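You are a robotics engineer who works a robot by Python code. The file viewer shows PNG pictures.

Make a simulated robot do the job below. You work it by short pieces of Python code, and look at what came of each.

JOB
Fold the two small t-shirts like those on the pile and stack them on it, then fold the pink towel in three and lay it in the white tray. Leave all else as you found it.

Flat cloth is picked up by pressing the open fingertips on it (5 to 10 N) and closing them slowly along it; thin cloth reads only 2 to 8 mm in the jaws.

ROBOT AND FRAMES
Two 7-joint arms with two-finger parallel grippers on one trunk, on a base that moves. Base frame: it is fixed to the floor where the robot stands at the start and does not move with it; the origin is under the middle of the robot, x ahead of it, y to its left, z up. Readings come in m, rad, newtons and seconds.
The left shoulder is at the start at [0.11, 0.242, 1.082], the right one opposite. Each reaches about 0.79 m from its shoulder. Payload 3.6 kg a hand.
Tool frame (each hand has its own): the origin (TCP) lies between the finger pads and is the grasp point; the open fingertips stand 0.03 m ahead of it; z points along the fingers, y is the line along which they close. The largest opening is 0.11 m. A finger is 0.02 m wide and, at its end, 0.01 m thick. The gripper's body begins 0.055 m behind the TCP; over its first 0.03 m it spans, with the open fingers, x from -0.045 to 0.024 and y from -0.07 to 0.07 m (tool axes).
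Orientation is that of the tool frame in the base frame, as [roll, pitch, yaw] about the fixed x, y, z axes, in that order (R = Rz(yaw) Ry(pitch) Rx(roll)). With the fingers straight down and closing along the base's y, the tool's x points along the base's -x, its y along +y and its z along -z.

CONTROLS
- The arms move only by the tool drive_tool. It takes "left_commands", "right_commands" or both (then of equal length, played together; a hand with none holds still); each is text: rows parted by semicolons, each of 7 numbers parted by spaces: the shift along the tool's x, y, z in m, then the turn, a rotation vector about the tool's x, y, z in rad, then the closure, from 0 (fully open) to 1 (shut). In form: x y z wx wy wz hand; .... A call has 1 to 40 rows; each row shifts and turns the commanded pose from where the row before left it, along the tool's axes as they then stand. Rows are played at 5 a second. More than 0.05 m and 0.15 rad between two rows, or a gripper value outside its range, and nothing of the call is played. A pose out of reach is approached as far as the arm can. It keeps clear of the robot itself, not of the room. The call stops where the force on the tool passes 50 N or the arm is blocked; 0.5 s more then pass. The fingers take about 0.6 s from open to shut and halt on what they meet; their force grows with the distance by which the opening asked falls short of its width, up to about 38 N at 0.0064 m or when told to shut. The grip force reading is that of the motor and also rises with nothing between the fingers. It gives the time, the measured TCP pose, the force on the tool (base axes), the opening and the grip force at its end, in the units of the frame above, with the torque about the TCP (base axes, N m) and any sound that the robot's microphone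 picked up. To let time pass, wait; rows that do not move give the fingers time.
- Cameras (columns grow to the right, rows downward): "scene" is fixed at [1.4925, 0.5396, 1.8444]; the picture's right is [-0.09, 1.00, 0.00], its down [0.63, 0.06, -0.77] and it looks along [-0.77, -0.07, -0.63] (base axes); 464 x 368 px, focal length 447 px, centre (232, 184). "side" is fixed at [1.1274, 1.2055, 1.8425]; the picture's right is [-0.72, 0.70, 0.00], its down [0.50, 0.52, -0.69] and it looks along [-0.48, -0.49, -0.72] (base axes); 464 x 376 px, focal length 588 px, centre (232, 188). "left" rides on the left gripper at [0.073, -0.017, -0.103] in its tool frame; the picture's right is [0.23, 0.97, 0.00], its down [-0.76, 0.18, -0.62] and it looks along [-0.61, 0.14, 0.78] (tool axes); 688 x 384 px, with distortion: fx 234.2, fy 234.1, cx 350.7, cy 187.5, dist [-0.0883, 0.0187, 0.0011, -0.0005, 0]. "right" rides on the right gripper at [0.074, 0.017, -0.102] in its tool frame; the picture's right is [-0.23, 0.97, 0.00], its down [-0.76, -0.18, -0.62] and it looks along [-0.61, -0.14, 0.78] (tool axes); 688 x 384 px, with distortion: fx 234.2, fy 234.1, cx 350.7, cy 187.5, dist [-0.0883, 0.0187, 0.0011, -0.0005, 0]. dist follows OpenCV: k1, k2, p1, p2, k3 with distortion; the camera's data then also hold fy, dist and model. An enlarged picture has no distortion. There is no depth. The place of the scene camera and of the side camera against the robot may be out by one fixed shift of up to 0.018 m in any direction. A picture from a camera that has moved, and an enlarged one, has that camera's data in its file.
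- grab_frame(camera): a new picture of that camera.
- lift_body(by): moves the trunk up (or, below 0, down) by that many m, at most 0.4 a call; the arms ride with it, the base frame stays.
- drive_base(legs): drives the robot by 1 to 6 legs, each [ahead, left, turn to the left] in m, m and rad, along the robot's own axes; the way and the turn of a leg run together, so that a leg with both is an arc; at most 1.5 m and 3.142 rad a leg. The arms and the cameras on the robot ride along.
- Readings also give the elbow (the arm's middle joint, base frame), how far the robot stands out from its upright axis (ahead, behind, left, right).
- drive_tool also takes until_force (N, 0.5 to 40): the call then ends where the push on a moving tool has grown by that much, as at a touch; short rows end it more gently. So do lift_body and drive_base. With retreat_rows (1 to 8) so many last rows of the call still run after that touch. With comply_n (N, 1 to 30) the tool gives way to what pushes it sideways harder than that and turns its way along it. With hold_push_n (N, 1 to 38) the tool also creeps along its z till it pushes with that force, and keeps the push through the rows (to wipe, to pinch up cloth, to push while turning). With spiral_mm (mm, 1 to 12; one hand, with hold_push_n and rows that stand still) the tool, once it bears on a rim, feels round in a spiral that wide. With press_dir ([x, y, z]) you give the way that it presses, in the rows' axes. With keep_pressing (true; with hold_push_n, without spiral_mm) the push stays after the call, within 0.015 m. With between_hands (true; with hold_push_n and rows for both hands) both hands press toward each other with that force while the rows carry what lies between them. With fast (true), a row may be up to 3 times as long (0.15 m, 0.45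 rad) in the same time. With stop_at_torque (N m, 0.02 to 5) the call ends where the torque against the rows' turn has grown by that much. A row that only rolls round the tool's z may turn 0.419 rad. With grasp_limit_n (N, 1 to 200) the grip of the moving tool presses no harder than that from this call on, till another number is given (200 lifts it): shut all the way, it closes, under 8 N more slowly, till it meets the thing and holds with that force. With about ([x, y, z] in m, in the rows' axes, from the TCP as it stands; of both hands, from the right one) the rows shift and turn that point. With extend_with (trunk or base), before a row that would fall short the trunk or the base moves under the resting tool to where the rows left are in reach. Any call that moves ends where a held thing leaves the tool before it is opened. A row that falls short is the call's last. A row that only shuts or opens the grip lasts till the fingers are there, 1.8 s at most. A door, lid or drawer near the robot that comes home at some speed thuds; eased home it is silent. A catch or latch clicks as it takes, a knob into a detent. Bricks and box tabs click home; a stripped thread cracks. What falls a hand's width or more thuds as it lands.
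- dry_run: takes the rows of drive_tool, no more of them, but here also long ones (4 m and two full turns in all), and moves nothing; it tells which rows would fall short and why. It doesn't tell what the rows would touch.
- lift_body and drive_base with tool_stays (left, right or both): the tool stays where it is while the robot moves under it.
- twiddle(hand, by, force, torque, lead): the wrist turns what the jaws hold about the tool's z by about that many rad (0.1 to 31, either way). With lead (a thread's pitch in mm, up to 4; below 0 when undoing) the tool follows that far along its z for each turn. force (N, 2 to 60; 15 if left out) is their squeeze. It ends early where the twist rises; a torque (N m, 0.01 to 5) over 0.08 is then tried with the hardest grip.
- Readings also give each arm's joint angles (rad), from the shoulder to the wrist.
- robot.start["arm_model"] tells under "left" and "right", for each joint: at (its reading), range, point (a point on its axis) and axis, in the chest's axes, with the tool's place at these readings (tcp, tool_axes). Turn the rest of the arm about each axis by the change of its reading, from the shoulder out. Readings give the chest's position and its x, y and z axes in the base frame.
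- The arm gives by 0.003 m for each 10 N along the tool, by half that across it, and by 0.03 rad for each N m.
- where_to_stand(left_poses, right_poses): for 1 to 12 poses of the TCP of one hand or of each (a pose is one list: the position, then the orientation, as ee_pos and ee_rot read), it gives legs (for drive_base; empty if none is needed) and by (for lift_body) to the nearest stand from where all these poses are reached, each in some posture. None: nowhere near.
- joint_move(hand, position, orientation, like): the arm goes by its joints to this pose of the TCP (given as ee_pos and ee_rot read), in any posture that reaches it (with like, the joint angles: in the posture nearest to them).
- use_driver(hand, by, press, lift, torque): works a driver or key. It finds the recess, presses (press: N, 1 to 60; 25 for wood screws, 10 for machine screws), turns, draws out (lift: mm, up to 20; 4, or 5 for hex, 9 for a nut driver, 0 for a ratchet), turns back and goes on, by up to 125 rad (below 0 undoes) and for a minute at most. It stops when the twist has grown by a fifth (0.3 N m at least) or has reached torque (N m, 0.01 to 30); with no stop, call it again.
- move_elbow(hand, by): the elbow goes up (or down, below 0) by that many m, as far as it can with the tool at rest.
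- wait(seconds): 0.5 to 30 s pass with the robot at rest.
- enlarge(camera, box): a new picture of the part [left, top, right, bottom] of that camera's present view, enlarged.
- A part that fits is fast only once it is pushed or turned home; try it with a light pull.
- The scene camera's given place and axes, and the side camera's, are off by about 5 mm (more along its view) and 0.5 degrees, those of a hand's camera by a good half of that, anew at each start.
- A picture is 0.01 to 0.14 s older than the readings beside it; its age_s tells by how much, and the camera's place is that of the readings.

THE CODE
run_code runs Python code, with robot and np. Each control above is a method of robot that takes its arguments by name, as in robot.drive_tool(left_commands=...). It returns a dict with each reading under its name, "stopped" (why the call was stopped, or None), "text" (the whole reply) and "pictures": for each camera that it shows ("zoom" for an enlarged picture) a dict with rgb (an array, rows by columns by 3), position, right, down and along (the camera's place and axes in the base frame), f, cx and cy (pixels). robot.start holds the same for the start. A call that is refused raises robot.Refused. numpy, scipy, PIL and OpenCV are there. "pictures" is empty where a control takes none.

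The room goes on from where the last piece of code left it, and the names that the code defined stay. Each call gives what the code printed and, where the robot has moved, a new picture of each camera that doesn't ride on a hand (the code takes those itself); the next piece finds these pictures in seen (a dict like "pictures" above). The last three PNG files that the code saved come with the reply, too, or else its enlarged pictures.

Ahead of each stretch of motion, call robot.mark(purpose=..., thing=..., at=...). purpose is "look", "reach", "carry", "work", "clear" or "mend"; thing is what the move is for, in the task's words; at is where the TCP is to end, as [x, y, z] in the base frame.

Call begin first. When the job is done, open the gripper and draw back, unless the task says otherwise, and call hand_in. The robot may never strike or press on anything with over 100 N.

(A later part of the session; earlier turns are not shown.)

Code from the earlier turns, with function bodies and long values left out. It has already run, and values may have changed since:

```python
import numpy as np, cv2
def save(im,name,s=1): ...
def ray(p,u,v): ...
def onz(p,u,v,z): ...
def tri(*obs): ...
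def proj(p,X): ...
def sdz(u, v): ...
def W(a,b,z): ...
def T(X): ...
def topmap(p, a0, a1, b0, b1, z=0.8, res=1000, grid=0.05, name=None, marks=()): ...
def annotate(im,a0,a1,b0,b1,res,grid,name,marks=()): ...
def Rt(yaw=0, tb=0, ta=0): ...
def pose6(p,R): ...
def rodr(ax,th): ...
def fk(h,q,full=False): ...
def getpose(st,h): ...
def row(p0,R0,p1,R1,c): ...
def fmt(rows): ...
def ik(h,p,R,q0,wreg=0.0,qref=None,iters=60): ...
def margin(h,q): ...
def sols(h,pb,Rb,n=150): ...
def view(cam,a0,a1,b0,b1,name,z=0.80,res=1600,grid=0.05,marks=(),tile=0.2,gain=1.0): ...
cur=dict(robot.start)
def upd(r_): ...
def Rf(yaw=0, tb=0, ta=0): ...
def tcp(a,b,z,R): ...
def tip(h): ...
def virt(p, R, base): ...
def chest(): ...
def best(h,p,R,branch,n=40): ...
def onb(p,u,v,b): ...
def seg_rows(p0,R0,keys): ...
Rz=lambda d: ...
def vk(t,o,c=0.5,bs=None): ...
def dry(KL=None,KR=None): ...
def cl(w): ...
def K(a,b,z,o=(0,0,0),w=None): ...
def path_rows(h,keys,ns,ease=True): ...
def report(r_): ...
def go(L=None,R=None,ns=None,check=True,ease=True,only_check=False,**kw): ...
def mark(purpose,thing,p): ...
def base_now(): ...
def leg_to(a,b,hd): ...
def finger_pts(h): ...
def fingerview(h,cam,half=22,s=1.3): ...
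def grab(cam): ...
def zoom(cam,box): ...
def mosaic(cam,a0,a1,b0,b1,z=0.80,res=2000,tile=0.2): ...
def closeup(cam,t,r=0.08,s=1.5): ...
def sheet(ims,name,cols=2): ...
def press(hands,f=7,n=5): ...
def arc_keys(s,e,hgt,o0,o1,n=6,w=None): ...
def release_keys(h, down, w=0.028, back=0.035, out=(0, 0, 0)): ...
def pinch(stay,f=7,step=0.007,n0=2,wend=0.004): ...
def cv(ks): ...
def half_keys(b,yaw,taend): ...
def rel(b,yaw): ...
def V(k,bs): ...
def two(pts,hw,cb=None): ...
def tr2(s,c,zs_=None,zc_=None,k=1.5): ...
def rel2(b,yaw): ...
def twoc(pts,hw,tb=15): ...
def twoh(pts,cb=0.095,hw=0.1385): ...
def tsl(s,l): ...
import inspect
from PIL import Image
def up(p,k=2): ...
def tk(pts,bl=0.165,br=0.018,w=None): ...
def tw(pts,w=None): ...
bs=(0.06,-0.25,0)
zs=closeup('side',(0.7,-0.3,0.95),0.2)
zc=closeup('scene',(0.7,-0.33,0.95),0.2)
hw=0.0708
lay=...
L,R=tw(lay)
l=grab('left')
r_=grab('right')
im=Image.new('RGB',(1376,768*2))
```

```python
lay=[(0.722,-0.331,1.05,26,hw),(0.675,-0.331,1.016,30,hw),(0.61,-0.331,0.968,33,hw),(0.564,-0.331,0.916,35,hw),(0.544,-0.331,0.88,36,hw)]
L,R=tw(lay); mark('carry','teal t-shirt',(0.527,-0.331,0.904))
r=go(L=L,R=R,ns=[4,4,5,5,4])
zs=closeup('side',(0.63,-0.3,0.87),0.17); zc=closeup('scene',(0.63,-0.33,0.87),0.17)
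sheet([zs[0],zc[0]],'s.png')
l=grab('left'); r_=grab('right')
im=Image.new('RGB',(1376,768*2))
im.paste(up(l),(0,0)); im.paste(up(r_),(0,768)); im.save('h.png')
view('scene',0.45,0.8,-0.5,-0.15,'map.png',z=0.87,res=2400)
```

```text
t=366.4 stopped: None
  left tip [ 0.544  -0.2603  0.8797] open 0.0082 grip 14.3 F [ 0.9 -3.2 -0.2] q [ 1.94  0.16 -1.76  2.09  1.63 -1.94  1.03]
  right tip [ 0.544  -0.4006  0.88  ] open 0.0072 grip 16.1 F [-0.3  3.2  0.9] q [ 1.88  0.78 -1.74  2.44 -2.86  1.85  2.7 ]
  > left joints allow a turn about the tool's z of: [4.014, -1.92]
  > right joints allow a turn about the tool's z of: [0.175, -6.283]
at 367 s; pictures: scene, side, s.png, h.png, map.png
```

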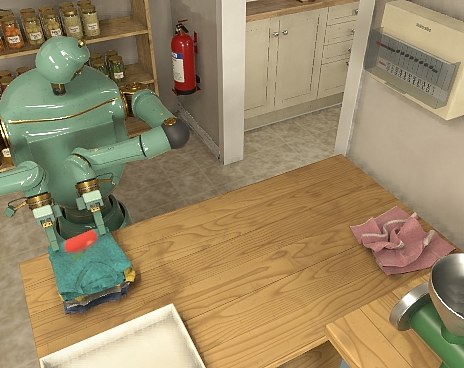

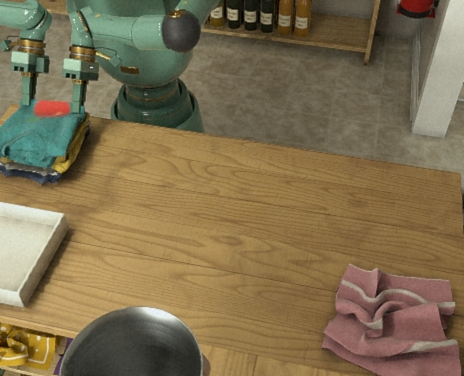

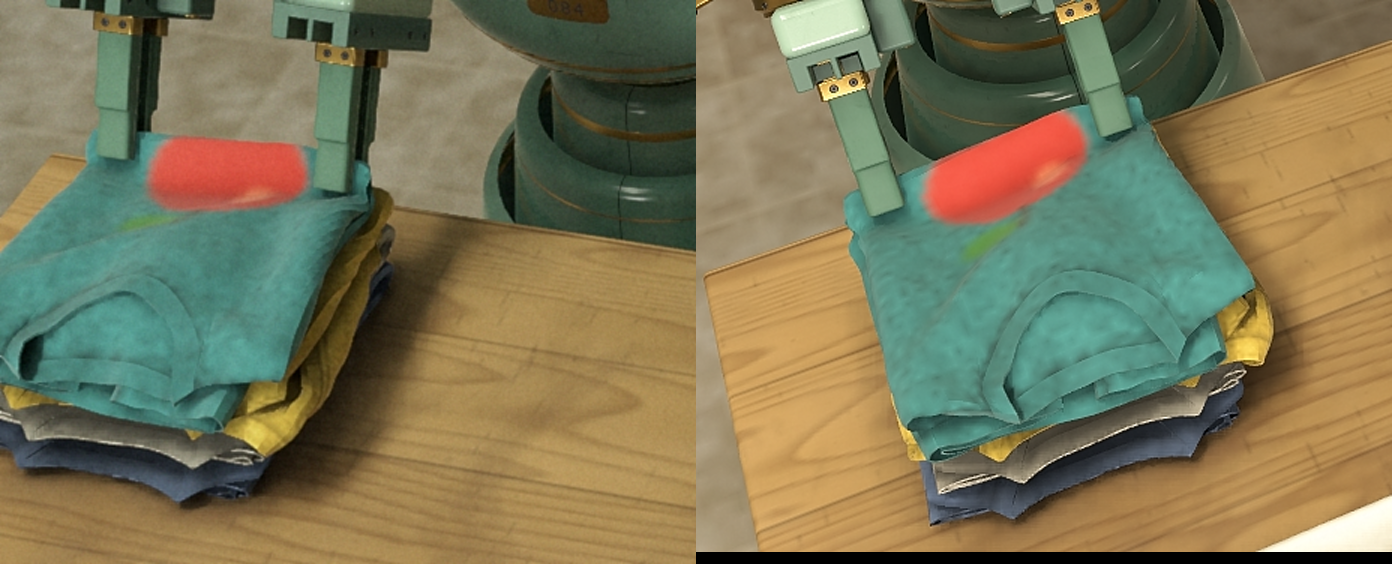

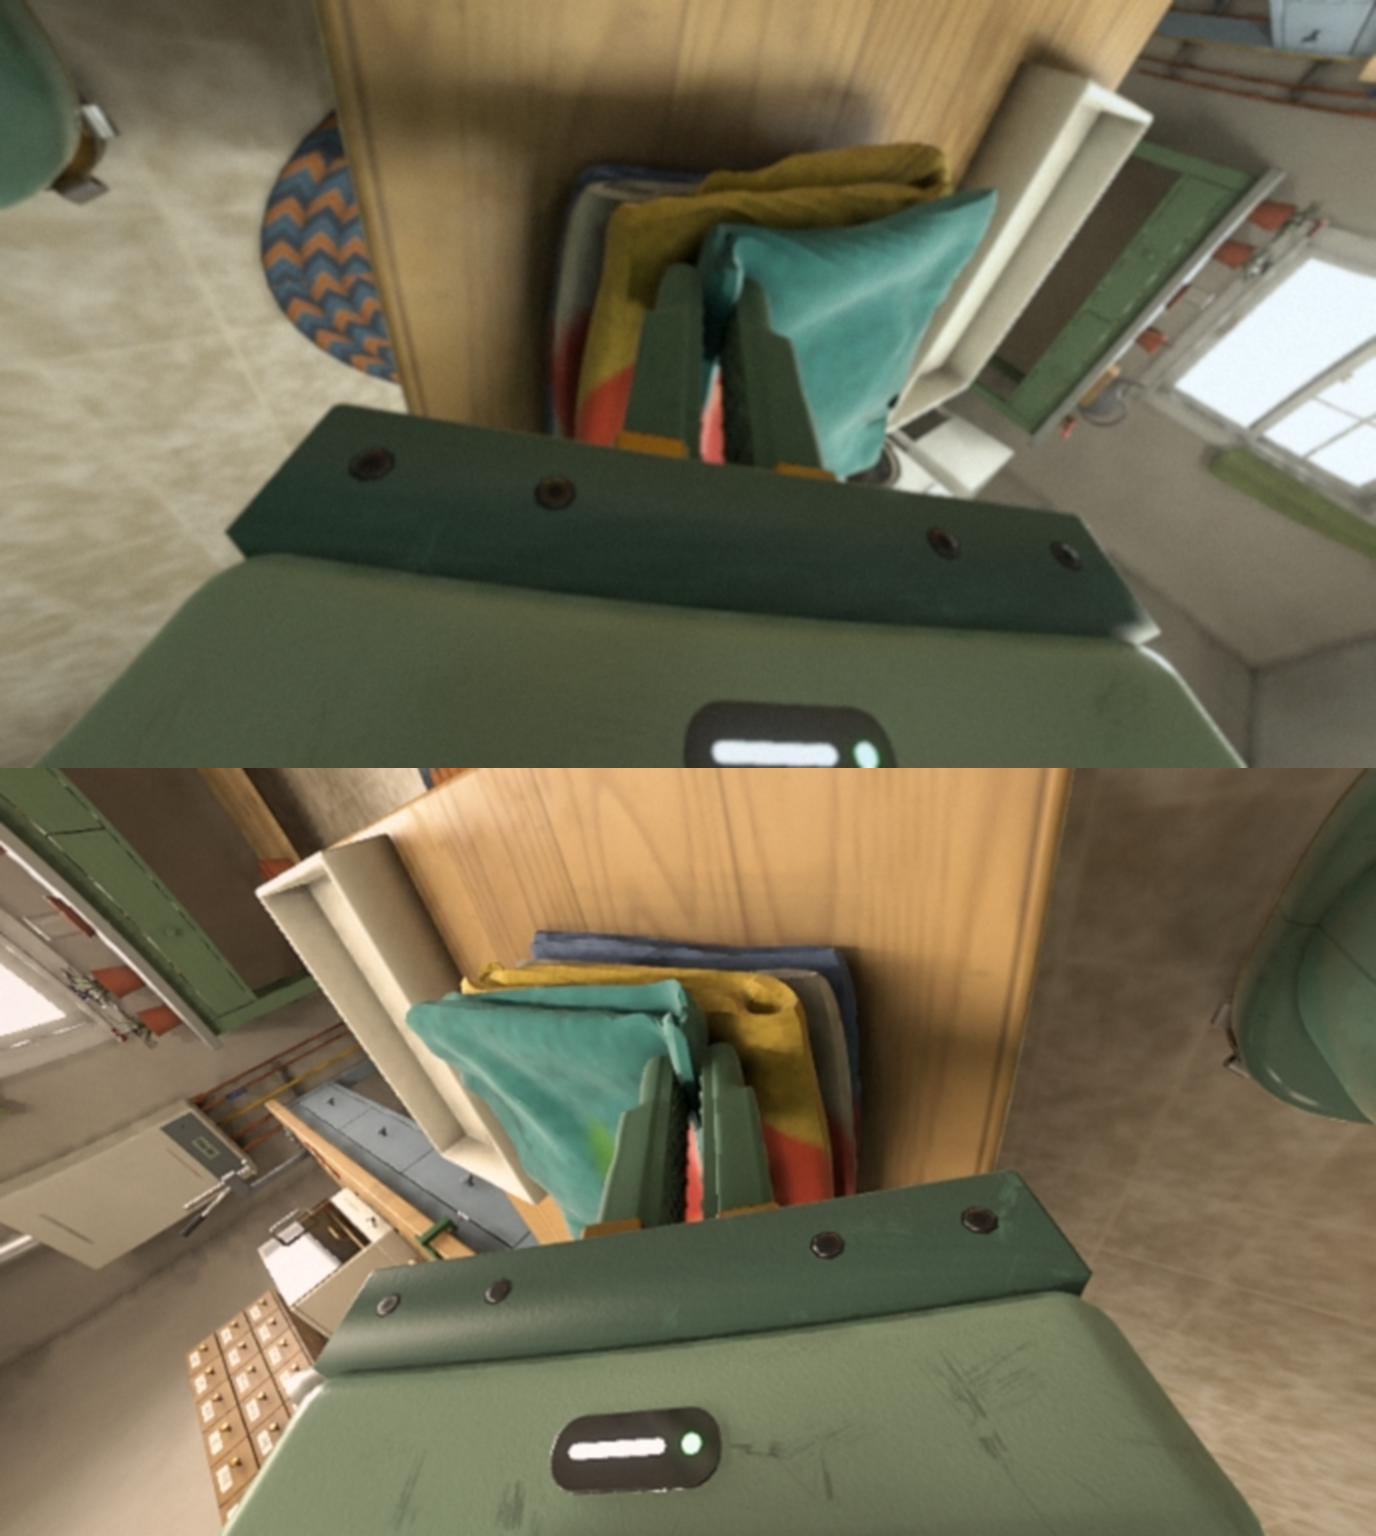

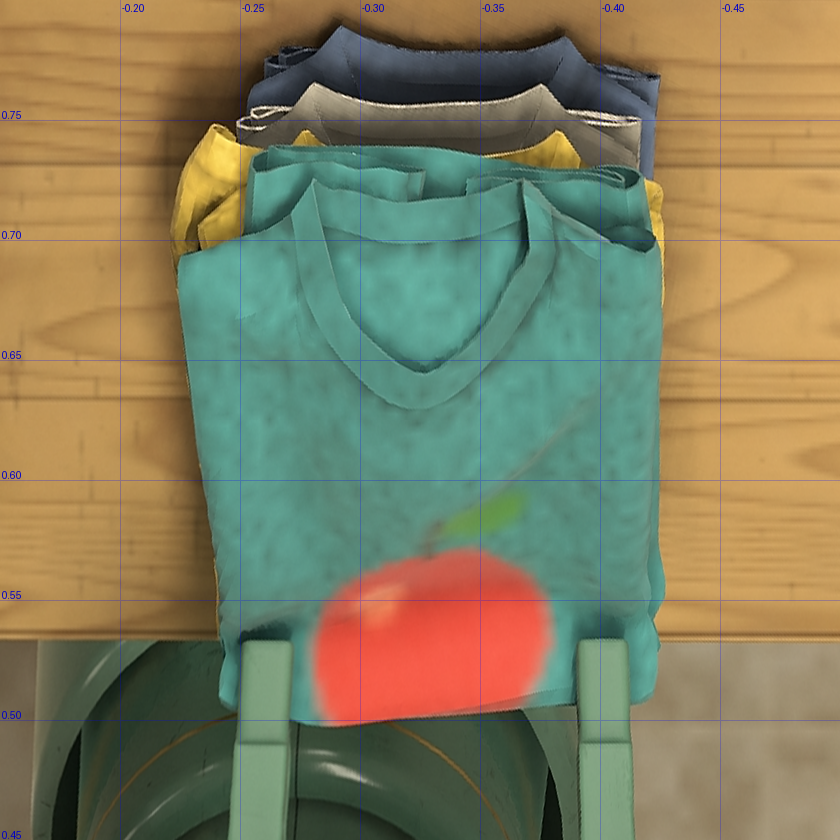

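```python
hw=0.0695
rl=[(0.550,-0.331,0.891,34,hw),(0.518,-0.331,0.898,26,hw),(0.488,-0.331,0.912,18,hw),(0.478,-0.331,0.985,10,hw)]
L,R=tw(rl,w=0.026); mark('clear','teal t-shirt',(0.473,-0.331,1.015))
r=go(L=L,R=R,ns=[4,4,3,4])
zs=closeup('side',(0.63,-0.3,0.87),0.17); zc=closeup('scene',(0.63,-0.33,0.87),0.17)
sheet([zs[0],zc[0]],'s.png')
l=grab('left'); r_=grab('right')
im=Image.new('RGB',(1376,768*2))
im.paste(up(l),(0,0)); im.paste(up(r_),(0,768)); im.save('h.png')
view('scene',0.45,0.8,-0.5,-0.15,'map.png',z=0.875,res=2400)
```

```text
t=371.0 stopped: None
  left tip [ 0.4783 -0.2616  0.9853] open 0.0266 grip 0.0 F [0.3 1.  0. ] q [ 2.17  0.2  -1.51  1.93  2.4  -1.95  0.82]
  right tip [ 0.4784 -0.4013  0.9846] open 0.0264 grip 0.1 F [-0.4  0.1  0.4] q [ 2.08  0.77 -1.41  2.28 -2.1   2.09  2.38]
  > left joints allow a turn about the tool's z of: [4.363, -2.967]
  > right joints allow a turn about the tool's z of: [1.047, -5.411]
at 371 s; pictures: scene, side, s.png, h.png, map.png
```

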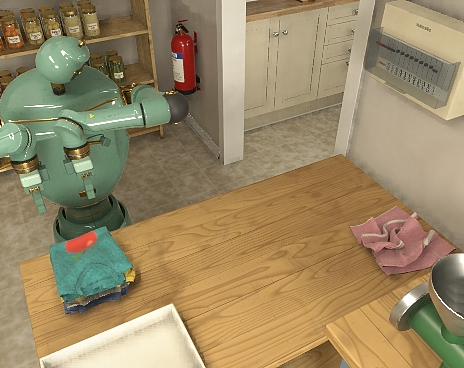

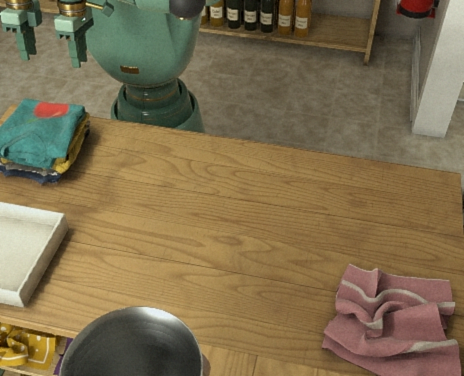

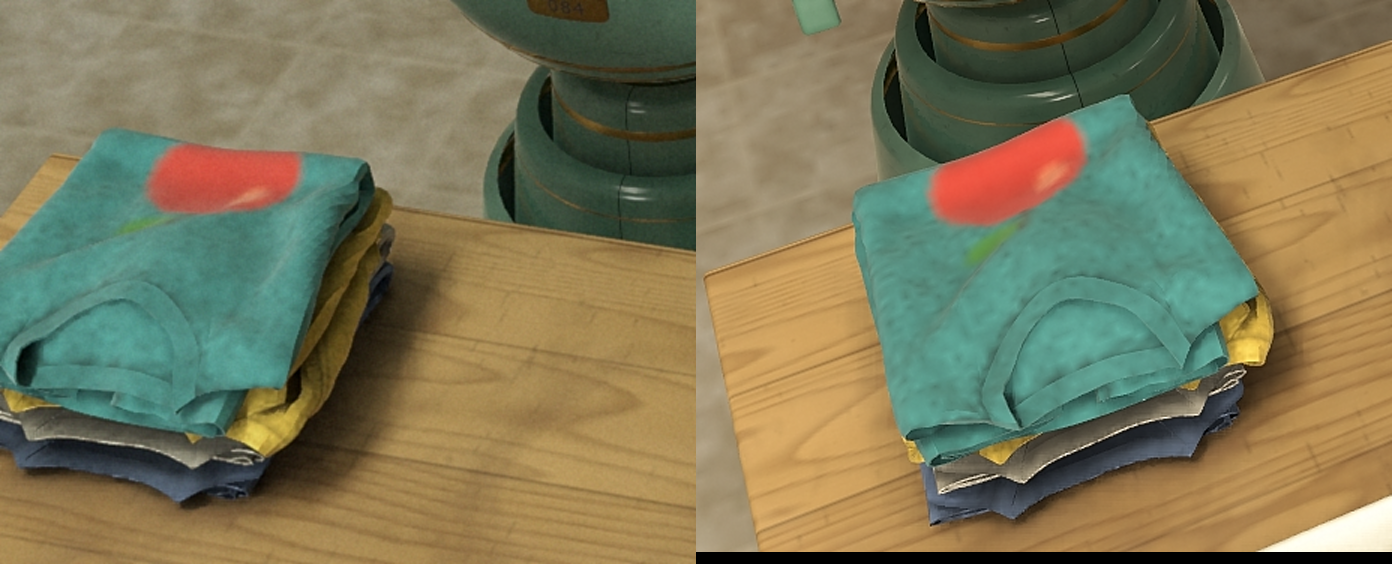

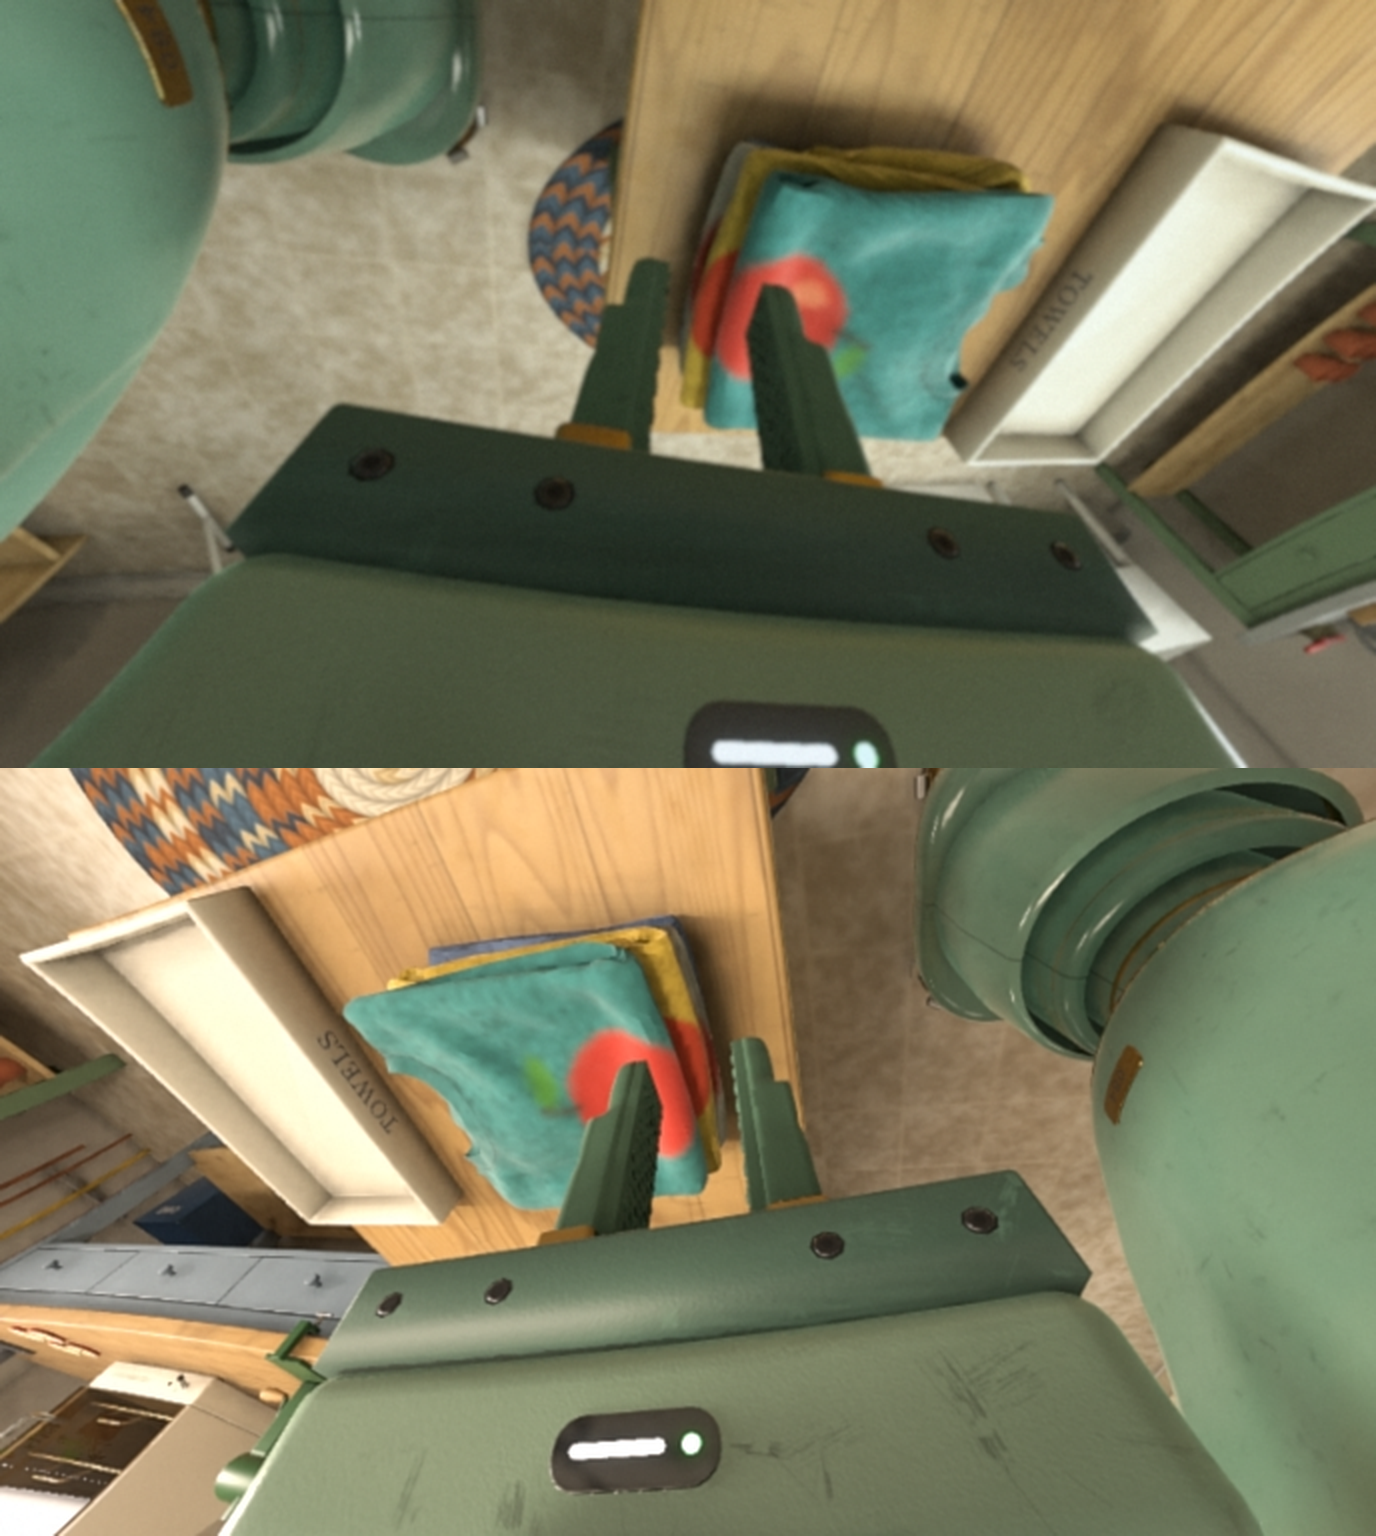

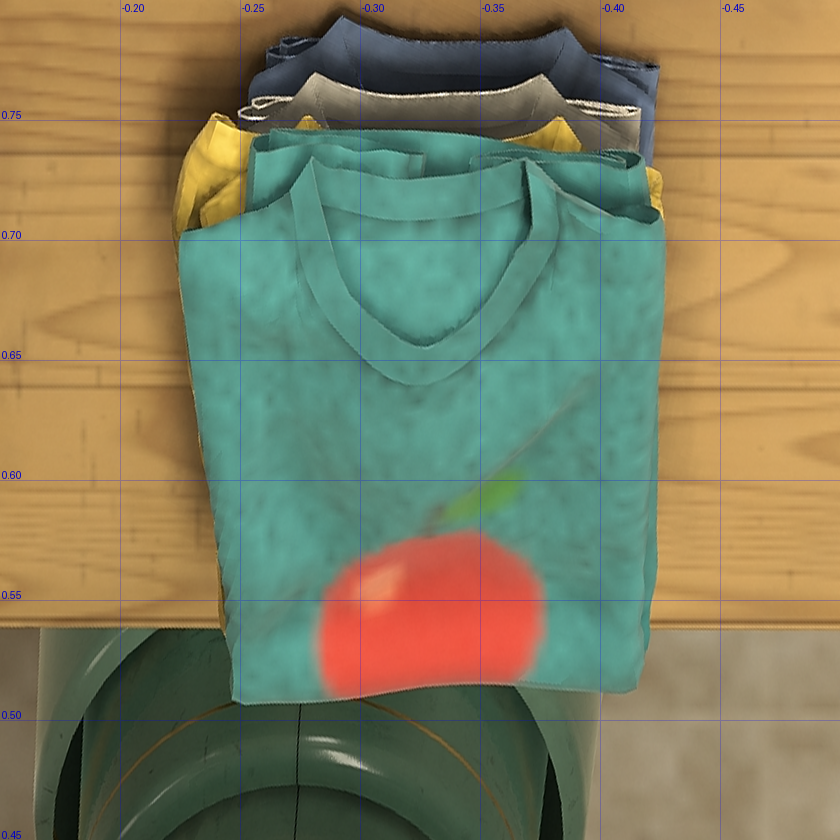

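```python
zs=closeup('side',(0.92,0.57,0.82),0.19); zc=closeup('scene',(0.92,0.57,0.82),0.19)
sheet([zs[0],zc[0]],'s.png')
view('scene',0.75,1.15,0.35,0.8,'map.png',z=0.803,res=2400)
z_=zoom('scene',[300,0,464,200]); 
print(type(z_))
save(z_,'fb.png') if not isinstance(z_,tuple) else save(z_[0],'fb.png')
print({k:cur[k] for k in cur if 'stand' in k or 'out' in k or 'chest' in k or 'extent' in k}, [k for k in cur])
```

```text
<class 'dict'>
Traceback (most recent call last):
  File "code107", line 7, in <module>
    save(z_,'fb.png') if not isinstance(z_,tuple) else save(z_[0],'fb.png')
    ~~~~^^^^^^^^^^^^^
  File "code2", line 3, in save
    im=Image.fromarray(im)
AttributeError: 'dict' object has no attribute '__array_interface__'
at 371 s; pictures: s.png, map.png
```

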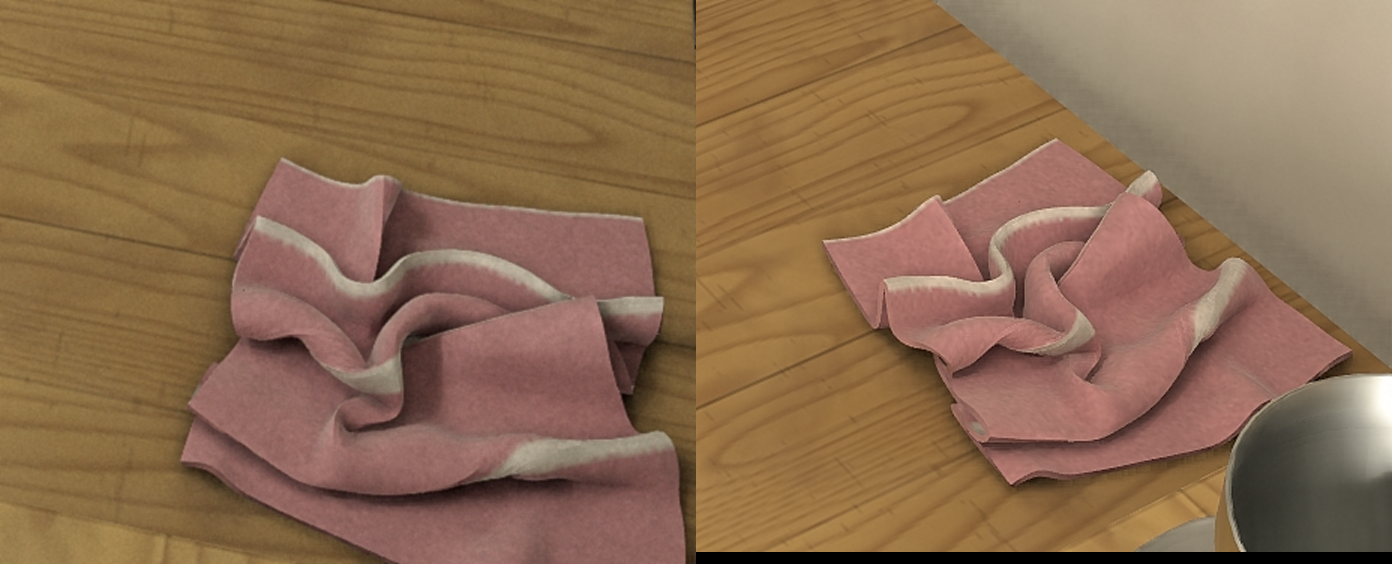

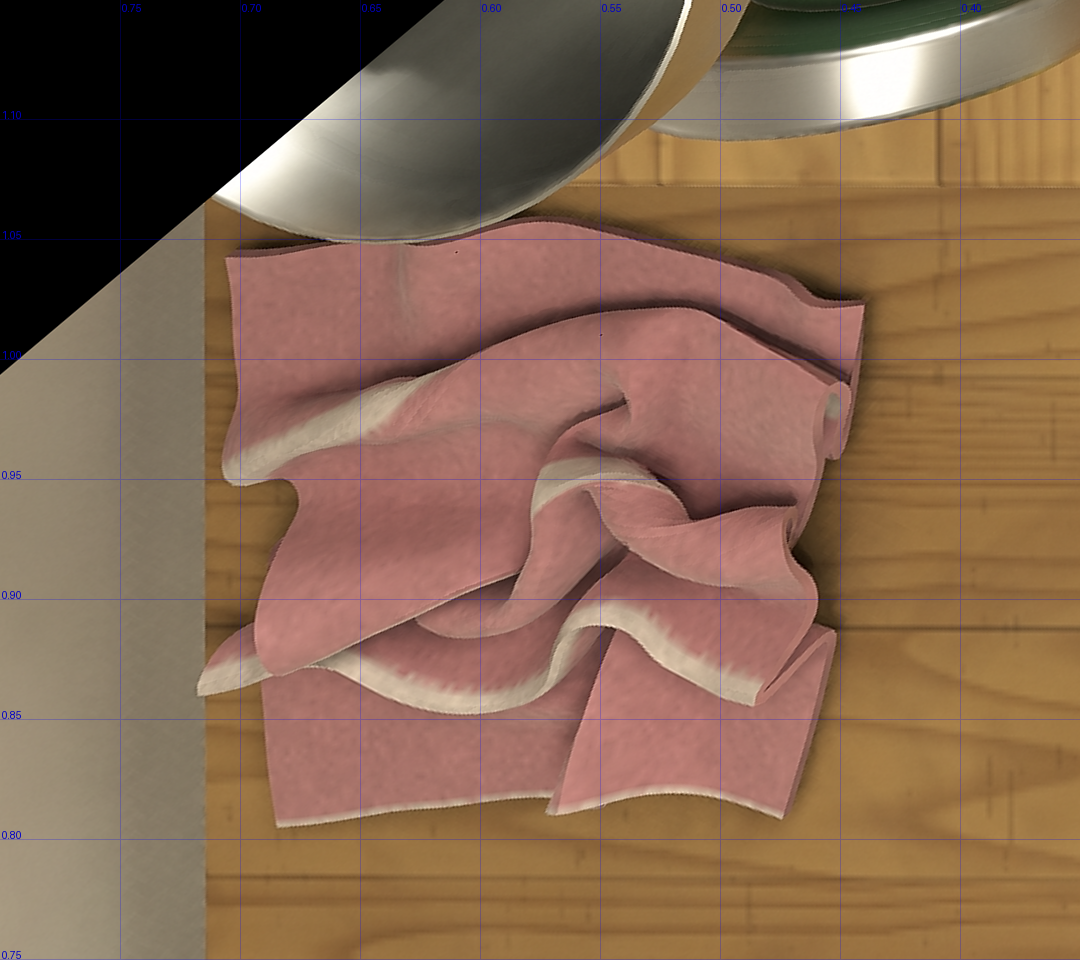

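```python
for nm,s_,c_ in [('NR',(282,158),(823-696,241)),('NL',(642,218),(1056-696,140)),('ridge',(386,177),(938-696,196)),('pl1R',(259,217),(885-696,279)),('pl1L',(661,298),(1152-696,172)),('big',(595,297),(1124-696,193)),('FR',(183,462),(1013-696,485)),('pl3L',(662,435),(1236-696,260))]:
    print(nm,tr2(s_,c_,zs,zc))
Image.fromarray(z_['rgb']).resize((z_['rgb'].shape[1]*2,z_['rgb'].shape[0]*2)).save('fb.png')
print([k for k in cur]); print(cur['text'])
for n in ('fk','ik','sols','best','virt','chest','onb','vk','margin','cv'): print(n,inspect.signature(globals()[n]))
```

```text
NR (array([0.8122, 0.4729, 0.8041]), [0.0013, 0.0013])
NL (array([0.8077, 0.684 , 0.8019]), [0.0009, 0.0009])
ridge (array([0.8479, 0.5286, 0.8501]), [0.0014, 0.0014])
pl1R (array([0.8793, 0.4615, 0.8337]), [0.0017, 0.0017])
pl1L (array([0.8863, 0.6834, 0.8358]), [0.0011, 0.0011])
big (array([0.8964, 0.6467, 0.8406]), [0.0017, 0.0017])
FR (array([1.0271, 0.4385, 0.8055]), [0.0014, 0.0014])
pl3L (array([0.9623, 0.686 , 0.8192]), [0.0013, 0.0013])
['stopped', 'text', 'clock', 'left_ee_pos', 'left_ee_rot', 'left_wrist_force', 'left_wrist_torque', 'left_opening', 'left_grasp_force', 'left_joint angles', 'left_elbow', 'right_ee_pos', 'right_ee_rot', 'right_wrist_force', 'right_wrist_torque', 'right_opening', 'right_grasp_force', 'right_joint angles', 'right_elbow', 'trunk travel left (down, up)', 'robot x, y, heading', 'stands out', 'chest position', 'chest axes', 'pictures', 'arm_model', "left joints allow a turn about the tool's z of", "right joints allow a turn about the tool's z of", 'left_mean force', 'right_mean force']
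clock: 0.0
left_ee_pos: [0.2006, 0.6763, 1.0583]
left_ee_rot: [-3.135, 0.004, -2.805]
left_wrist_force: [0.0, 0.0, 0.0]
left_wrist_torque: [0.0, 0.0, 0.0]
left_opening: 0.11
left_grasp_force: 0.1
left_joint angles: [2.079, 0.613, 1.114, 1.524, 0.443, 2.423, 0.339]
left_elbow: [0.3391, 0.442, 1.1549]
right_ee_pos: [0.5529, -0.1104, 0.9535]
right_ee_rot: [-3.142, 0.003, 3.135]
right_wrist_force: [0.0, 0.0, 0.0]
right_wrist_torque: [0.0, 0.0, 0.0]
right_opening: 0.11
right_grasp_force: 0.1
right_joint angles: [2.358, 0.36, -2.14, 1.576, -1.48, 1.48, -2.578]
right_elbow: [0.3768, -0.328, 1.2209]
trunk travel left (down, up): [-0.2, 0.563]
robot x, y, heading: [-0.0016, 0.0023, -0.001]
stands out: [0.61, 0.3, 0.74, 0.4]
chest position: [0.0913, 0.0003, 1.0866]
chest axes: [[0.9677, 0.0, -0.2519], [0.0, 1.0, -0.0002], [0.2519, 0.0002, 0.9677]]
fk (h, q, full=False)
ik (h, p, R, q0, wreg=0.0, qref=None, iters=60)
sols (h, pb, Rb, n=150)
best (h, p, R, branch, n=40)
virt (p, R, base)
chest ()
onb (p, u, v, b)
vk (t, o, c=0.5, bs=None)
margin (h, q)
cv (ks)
at 371 s; pictures: fb.png
```

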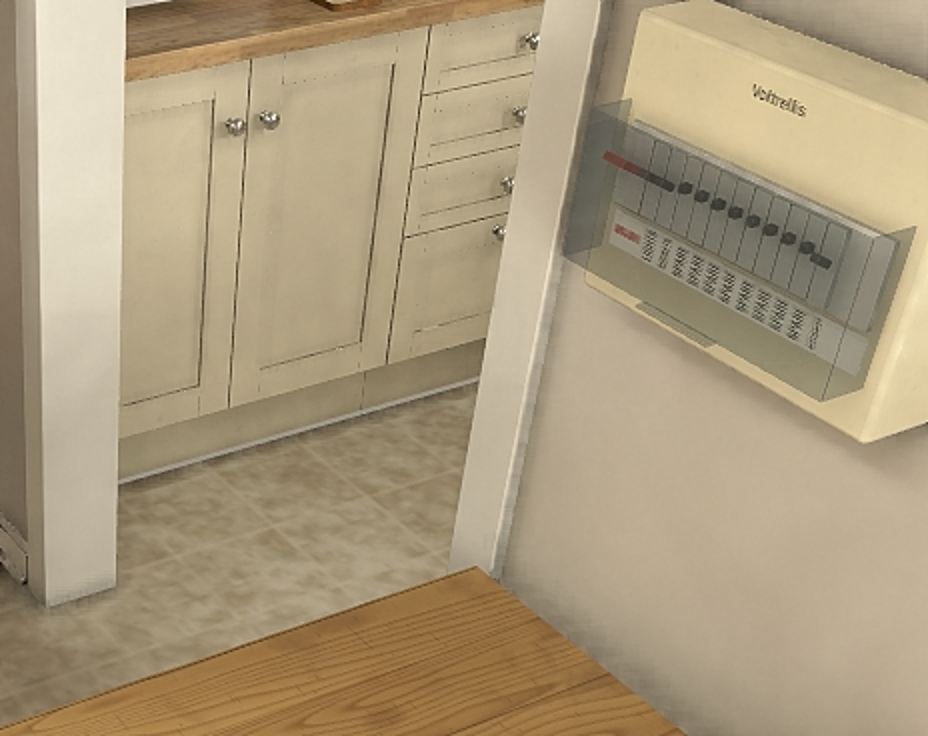

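```python
def onB(p,u,v,b):
    o=T(p['position']); d=np.array(p['along'])+np.array(p['right'])*(u-p['cx'])/p['f']+np.array(p['down'])*(v-p['cy'])/p['f']
    d=T(np.array(p['position'])+d)-o
    return o+d*(b-o[1])/d[1]
for b_ in (0.58,0.61,0.64,0.716):
    print(b_,[onB(z_,u/2,v/2,b_).round(3).tolist() for u,v in [(585,283),(864,442),(562,255),(822,400),(928,425),(640,10)]])
print(cur['stands out'],T(cur['chest position']),T(cur['left_elbow']),T(cur['right_elbow']))
print(fk('left',cur['left_joint angles'],full=True))
```

```text
0.58 [[0.664, 0.58, 1.251], [0.947, 0.58, 1.253], [0.633, 0.58, 1.263], [0.905, 0.58, 1.265], [0.987, 0.58, 1.287], [0.661, 0.58, 1.465]]
0.61 [[0.636, 0.61, 1.232], [0.928, 0.61, 1.234], [0.604, 0.61, 1.244], [0.885, 0.61, 1.247], [0.969, 0.61, 1.27], [0.633, 0.61, 1.453]]
0.64 [[0.607, 0.64, 1.213], [0.908, 0.64, 1.215], [0.574, 0.64, 1.226], [0.864, 0.64, 1.228], [0.951, 0.64, 1.252], [0.604, 0.64, 1.441]]
0.716 [[0.535, 0.716, 1.165], [0.859, 0.716, 1.168], [0.5, 0.716, 1.179], [0.811, 0.716, 1.181], [0.905, 0.716, 1.207], [0.532, 0.716, 1.41]]
[0.47, 0.32, 0.33, 0.5] [ 0.1513 -0.2468  1.0901] [0.462  0.0268 1.1929] [ 0.4044 -0.6846  1.1531]
(array([ 0.3297, -0.0148,  0.0073]), array([[-0.0054,  0.9096,  0.4153],
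       [ 1.    ,  0.0057,  0.0005],
       [-0.0019,  0.4153, -0.9097]]), array([[ 0.0193,  0.1735,  0.0002],
       [ 0.0193,  0.2415,  0.0002],
       [ 0.0952,  0.2597,  0.0519],
       [ 0.2759,  0.2735,  0.177 ],
       [ 0.2838,  0.1779,  0.1894],
       [ 0.2508, -0.0149,  0.1801],
       [ 0.2736, -0.0149,  0.1301]]), array([[ 0.    , -1.    , -0.0002],
       [-0.5628, -0.0002,  0.8266],
       [-0.8109, -0.1938, -0.5522],
       [ 0.5715, -0.0585, -0.8185],
       [ 0.1684,  0.9846,  0.0473],
       [-0.7514,  0.6265,  0.2072],
       [-0.4154, -0.0005,  0.9097]]))
at 371 s; pictures: none, as the robot has not moved
```

```python
def tryb(bs,tbl=30,tbr=25,ta=5):
    KL=[V(K(0.80,0.64,0.90,o=(90,tbl,ta),w=0.05),bs),V(K(0.812,0.664,0.805,o=(90,tbl,ta),w=0.05),bs),V(K(0.836,0.664,0.803,o=(90,tbl,ta),w=0.05),bs)]
    KR=[V(K(0.80,0.47,0.95,o=(-90,tbr,ta),w=0.05),bs),V(K(0.818,0.49,0.805,o=(-90,tbr,ta),w=0.05),bs),V(K(0.842,0.49,0.803,o=(-90,tbr,ta),w=0.05),bs)]
    print(bs,tbl,tbr,ta); print(dry(cv(KL),cv(KR)))
tryb((0.24,0.17,25)); tryb((0.24,0.15,25)); tryb((0.24,0.12,25)); tryb((0.24,0.12,30)); tryb((0.24,0.15,20)); tryb((0.24,0.2,20))
print(V(K(0.812,0.664,0.805,o=(90,30,5),w=0.05),(0.24,0.17,25)))
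```

```text
(0.24, 0.17, 25) 30 25 5
every row is in reach
every row is in reach
(0.24, 0.15, 25) 30 25 5
left hand would fall short: row 3 (row 3: the arm is stretched; short by 0.004 m and 0.0 rad; the last pose is in reach with the trunk moved by -0.1 m; with extend_with the robot looks for a place from which the rows are in reach)
left hand would fall short: row 3 (row 3: the arm is stretched; short by 0.004 m and 0.0 rad; the last pose is in reach with the trunk moved by -0.1 m; with extend_with the robot looks for a place from which the rows are in reach)
(0.24, 0.12, 25) 30 25 5
left hand would fall short: row 3 (row 3: the arm is stretched; short by 0.012 m and 0.0 rad; the last pose is in reach with the trunk moved by -0.15 m; with extend_with the robot looks for a place from which the rows are in reach)
left hand would fall short: row 3 (row 3: the arm is stretched; short by 0.012 m and 0.0 rad; the last pose is in reach with the trunk moved by -0.15 m; with extend_with the robot looks for a place from which the rows are in reach)
(0.24, 0.12, 30) 30 25 5
left hand would fall short: row 2, 3 (row 2: the arm is stretched; short by 0.031 m and 0.0 rad; the last pose is in reach with the trunk moved by -0.2 m; with extend_with the robot looks for a place from which the rows are in reach)
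left hand would fall short: row 2, 3 (row 2: the arm is stretched; short by 0.031 m and 0.0 rad; the last pose is in reach with the trunk moved by -0.2 m; with extend_with the robot looks for a place from which the rows are in reach)
(0.24, 0.15, 20) 30 25 5
every row is in reach
every row is in reach
(0.24, 0.2, 20) 30 25 5
every row is in reach
every row is in reach
(array([0.6843, 0.3809, 0.8309]), array([[-0.1427,  0.9897,  0.0129],
       [ 0.8546,  0.1166,  0.5061],
       [ 0.4994,  0.0832, -0.8624]]), 0.6)
at 371 s; pictures: scene, side
```

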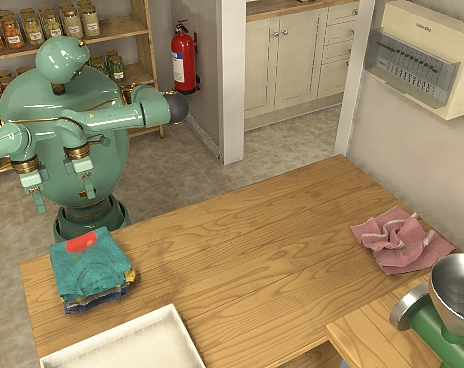

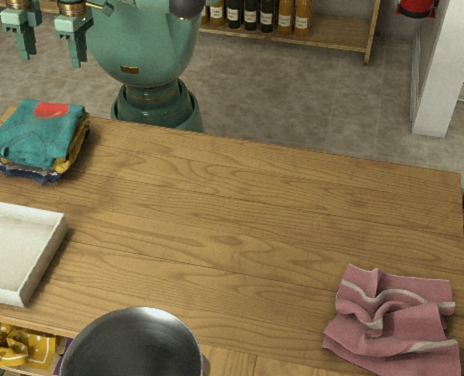

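```python
_d=dry
import io,contextlib
def q(bs,tbl=30,tbr=30,ta=5):
    KL=[V(K(0.80,0.64,0.90,o=(90,tbl,ta),w=0.05),bs),V(K(0.812,0.664,0.805,o=(90,tbl,ta),w=0.05),bs),V(K(0.836,0.664,0.803,o=(90,tbl,ta),w=0.05),bs)]
    KR=[V(K(0.80,0.47,0.95,o=(-90,tbr,ta),w=0.05),bs),V(K(0.818,0.49,0.805,o=(-90,tbr,ta),w=0.05),bs),V(K(0.842,0.49,0.803,o=(-90,tbr,ta),w=0.05),bs)]
    with contextlib.redirect_stdout(io.StringIO()): t=dry(cv(KL),cv(KR))
    print(bs,tbl,tbr,ta,t[:230].replace('\n',' | '))
for bs in [(0.24,0.15,15),(0.24,0.12,15),(0.24,0.12,20),(0.24,0.15,10),(0.24,0.18,10),(0.24,0.18,15),(0.24,0.10,20),(0.22,0.17,18)]:
    q(bs)
q((0.24,0.12,15),35,35); q((0.24,0.10,18),35,35)
```

```text
(0.24, 0.15, 15) 30 30 5 right hand would fall short: row 3 (row 3: joint 2 at its end (1 is at the shoulder); short by 0.011 m and 0.0 rad; the last pose is in reach with the trunk moved by -0.15 m; with extend_with the robot looks for a place from which
(0.24, 0.12, 15) 30 30 5 right hand would fall short: row 2, 3 (row 2: joint 2 at its end (1 is at the shoulder); short by 0.057 m and 0.0 rad; the last pose is in reach with the trunk moved by -0.15 m; with extend_with the robot looks for a place from wh
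(0.24, 0.12, 20) 30 30 5 right hand would fall short: row 3 (row 3: joint 2 at its end (1 is at the shoulder); short by 0.01 m and 0.0 rad; the last pose is in reach with the trunk moved by -0.15 m; with extend_with the robot looks for a place from which 
(0.24, 0.15, 10) 30 30 5 right hand would fall short: row 2, 3 (row 2: joint 2 at its end (1 is at the shoulder); short by 0.074 m and 0.0 rad; the last pose is in reach with the trunk moved by -0.2 m; with extend_with the robot looks for a place from whi
(0.24, 0.18, 10) 30 30 5 right hand would fall short: row 3 (row 3: joint 2 at its end (1 is at the shoulder); short by 0.018 m and 0.0 rad; the last pose is in reach with the trunk moved by -0.15 m; with extend_with the robot looks for a place from which
(0.24, 0.18, 15) 30 30 5 every row is in reach
(0.24, 0.1, 20) 30 30 5 right hand would fall short: row 2, 3 (row 2: joint 2 at its end (1 is at the shoulder); short by 0.023 m and 0.0 rad; the last pose is in reach with the trunk moved by -0.2 m; with extend_with the robot looks for a place from whi
(0.22, 0.17, 18) 30 30 5 every row is in reach
(0.24, 0.12, 15) 35 35 5 right hand would fall short: row 2, 3 (row 2: joint 2 at its end (1 is at the shoulder); short by 0.013 m and 0.0 rad; the last pose is in reach with the trunk moved by -0.15 m; with extend_with the robot looks for a place from wh
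(0.24, 0.1, 18) 35 35 5 right hand would fall short: row 2, 3 (row 2: joint 2 at its end (1 is at the shoulder); short by 0.013 m and 0.0 rad; the last pose is in reach with the trunk moved by -0.15 m; with extend_with the robot looks for a place from wh
at 371 s; pictures: scene, side
```

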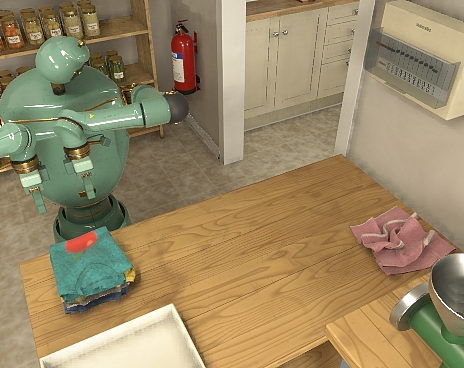

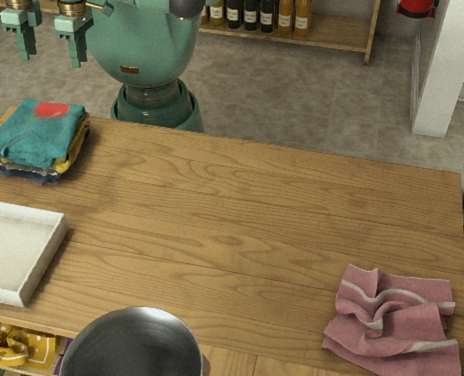

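```python
bs=(0.23,0.165,20)
q(bs)
kl=V(K(0.79,0.625,0.92,o=(90,30,5),w=0.05),bs); kr=V(K(0.79,0.435,0.945,o=(-90,30,5),w=0.05),bs)
ml=K(0.60,-0.135,0.975,o=(80,14,12),w=0.04); mr=K(0.575,-0.295,0.98,o=(-100,14,12),w=0.04)
print(T(kl[0]),T(kr[0]))
mark('reach','pink towel',(0.79,0.53,0.95))
r=go(L=[ml,kl],R=[mr,kr],ns=[5,6])
def to_stand(p,bs):
    b0=base_now(); d=np.array(p[:2])-b0[:2]; t=np.radians(bs[2]-b0[2]); c,s_=np.cos(t),np.sin(t)
    return np.array([bs[0]+c*d[0]-s_*d[1],bs[1]+s_*d[0]+c*d[1],p[2]])
print('elbows at stand',to_stand(T(cur['left_elbow']),bs).round(3),to_stand(T(cur['right_elbow']),bs).round(3),cur['stands out'])
print('tips',to_stand(tip('left'),bs).round(3),to_stand(tip('right'),bs).round(3))
```

```text
(0.23, 0.165, 20) 30 30 5 every row is in reach
[ 0.7389 -0.0192  0.9459] [ 0.6739 -0.1977  0.9709]
t=374.3 stopped: None
  left tip [ 0.7468 -0.007   0.9198] open 0.1100 grip 0.1 F [-0.1  0.3  0.3] q [ 1.78  0.37 -1.42  1.18  1.79 -2.28 -0.39]
  right tip [ 0.6816 -0.1857  0.9432] open 0.1097 grip 0.1 F [-1.1 -0.5 -0.1] q [ 1.73  0.2  -1.27  1.36 -2.21  1.54  2.6 ]
  > left joints allow a turn about the tool's z of: [2.618, -3.491]
  > right joints allow a turn about the tool's z of: [0.698, -5.76]
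elbows at stand [0.502 0.612 1.08 ] [0.716 0.049 1.067] [0.75, 0.32, 0.4, 0.35]
tips [0.791 0.624 0.92 ] [0.791 0.434 0.943]
at 374 s; pictures: scene, side
```

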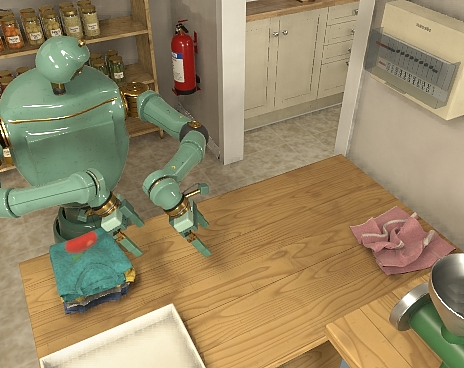

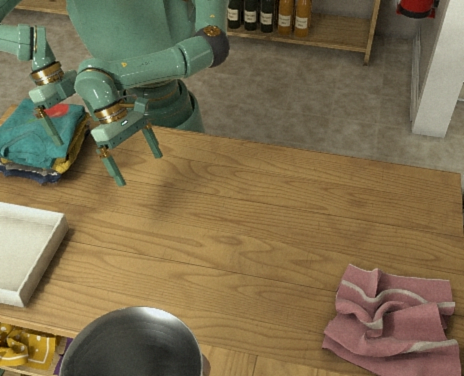

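```python
print(leg_to(*bs), base_now())
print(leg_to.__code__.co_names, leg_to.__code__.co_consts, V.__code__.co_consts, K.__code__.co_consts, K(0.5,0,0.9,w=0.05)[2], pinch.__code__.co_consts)
```

```text
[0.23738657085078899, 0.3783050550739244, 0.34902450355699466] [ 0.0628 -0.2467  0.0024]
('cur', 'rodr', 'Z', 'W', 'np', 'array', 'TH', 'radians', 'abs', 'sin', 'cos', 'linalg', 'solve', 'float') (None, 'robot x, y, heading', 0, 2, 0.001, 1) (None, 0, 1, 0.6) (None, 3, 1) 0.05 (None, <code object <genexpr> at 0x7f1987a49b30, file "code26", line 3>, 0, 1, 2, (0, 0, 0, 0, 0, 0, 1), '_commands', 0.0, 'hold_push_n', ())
at 374 s; pictures: none, as the robot has not moved
```

```python
mark('reach','pink towel',(0.79,0.53,0.95))
upd(robot.drive_base(legs=[leg_to(*bs)]))
print(base_now(),tip('left'),tip('right'),cur['stopped'],T(cur['left_elbow']))
zs=closeup('side',(0.8,0.5,0.92),0.25); zc=closeup('scene',(0.75,0.55,0.98),0.3)
sheet([zs[0],zc[0]],'s.png')
l=grab('left'); r_=grab('right')
im=Image.new('RGB',(1376,768*2))
im.paste(up(l),(0,0)); im.paste(up(r_),(0,768)); im.save('h.png')
def maps(a0,a1,b0,b1,z=0.803,res=2000,name='m.png'):
    global l,r_
    l=grab('left'); r_=grab('right')
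    ims=[topmap(p,a0,a1,b0,b1,z=z,res=res) for p in (l,r_)]
    ims=[i if isinstance(i,Image.Image) else Image.fromarray(i) for i in ims]
    im=Image.new('RGB',(ims[0].width*2,ims[0].height)); im.paste(ims[0],(0,0)); im.paste(ims[1],(ims[0].width,0)); im.save(name)
maps(0.74,1.0,0.4,0.74)
```

```text
[ 0.2273  0.1661 20.9153] [0.7821 0.6329 0.9198] [0.7846 0.443  0.9433] None [0.4927 0.6173 1.08  ]
at 379 s; pictures: scene, side, s.png, h.png, m.png
```

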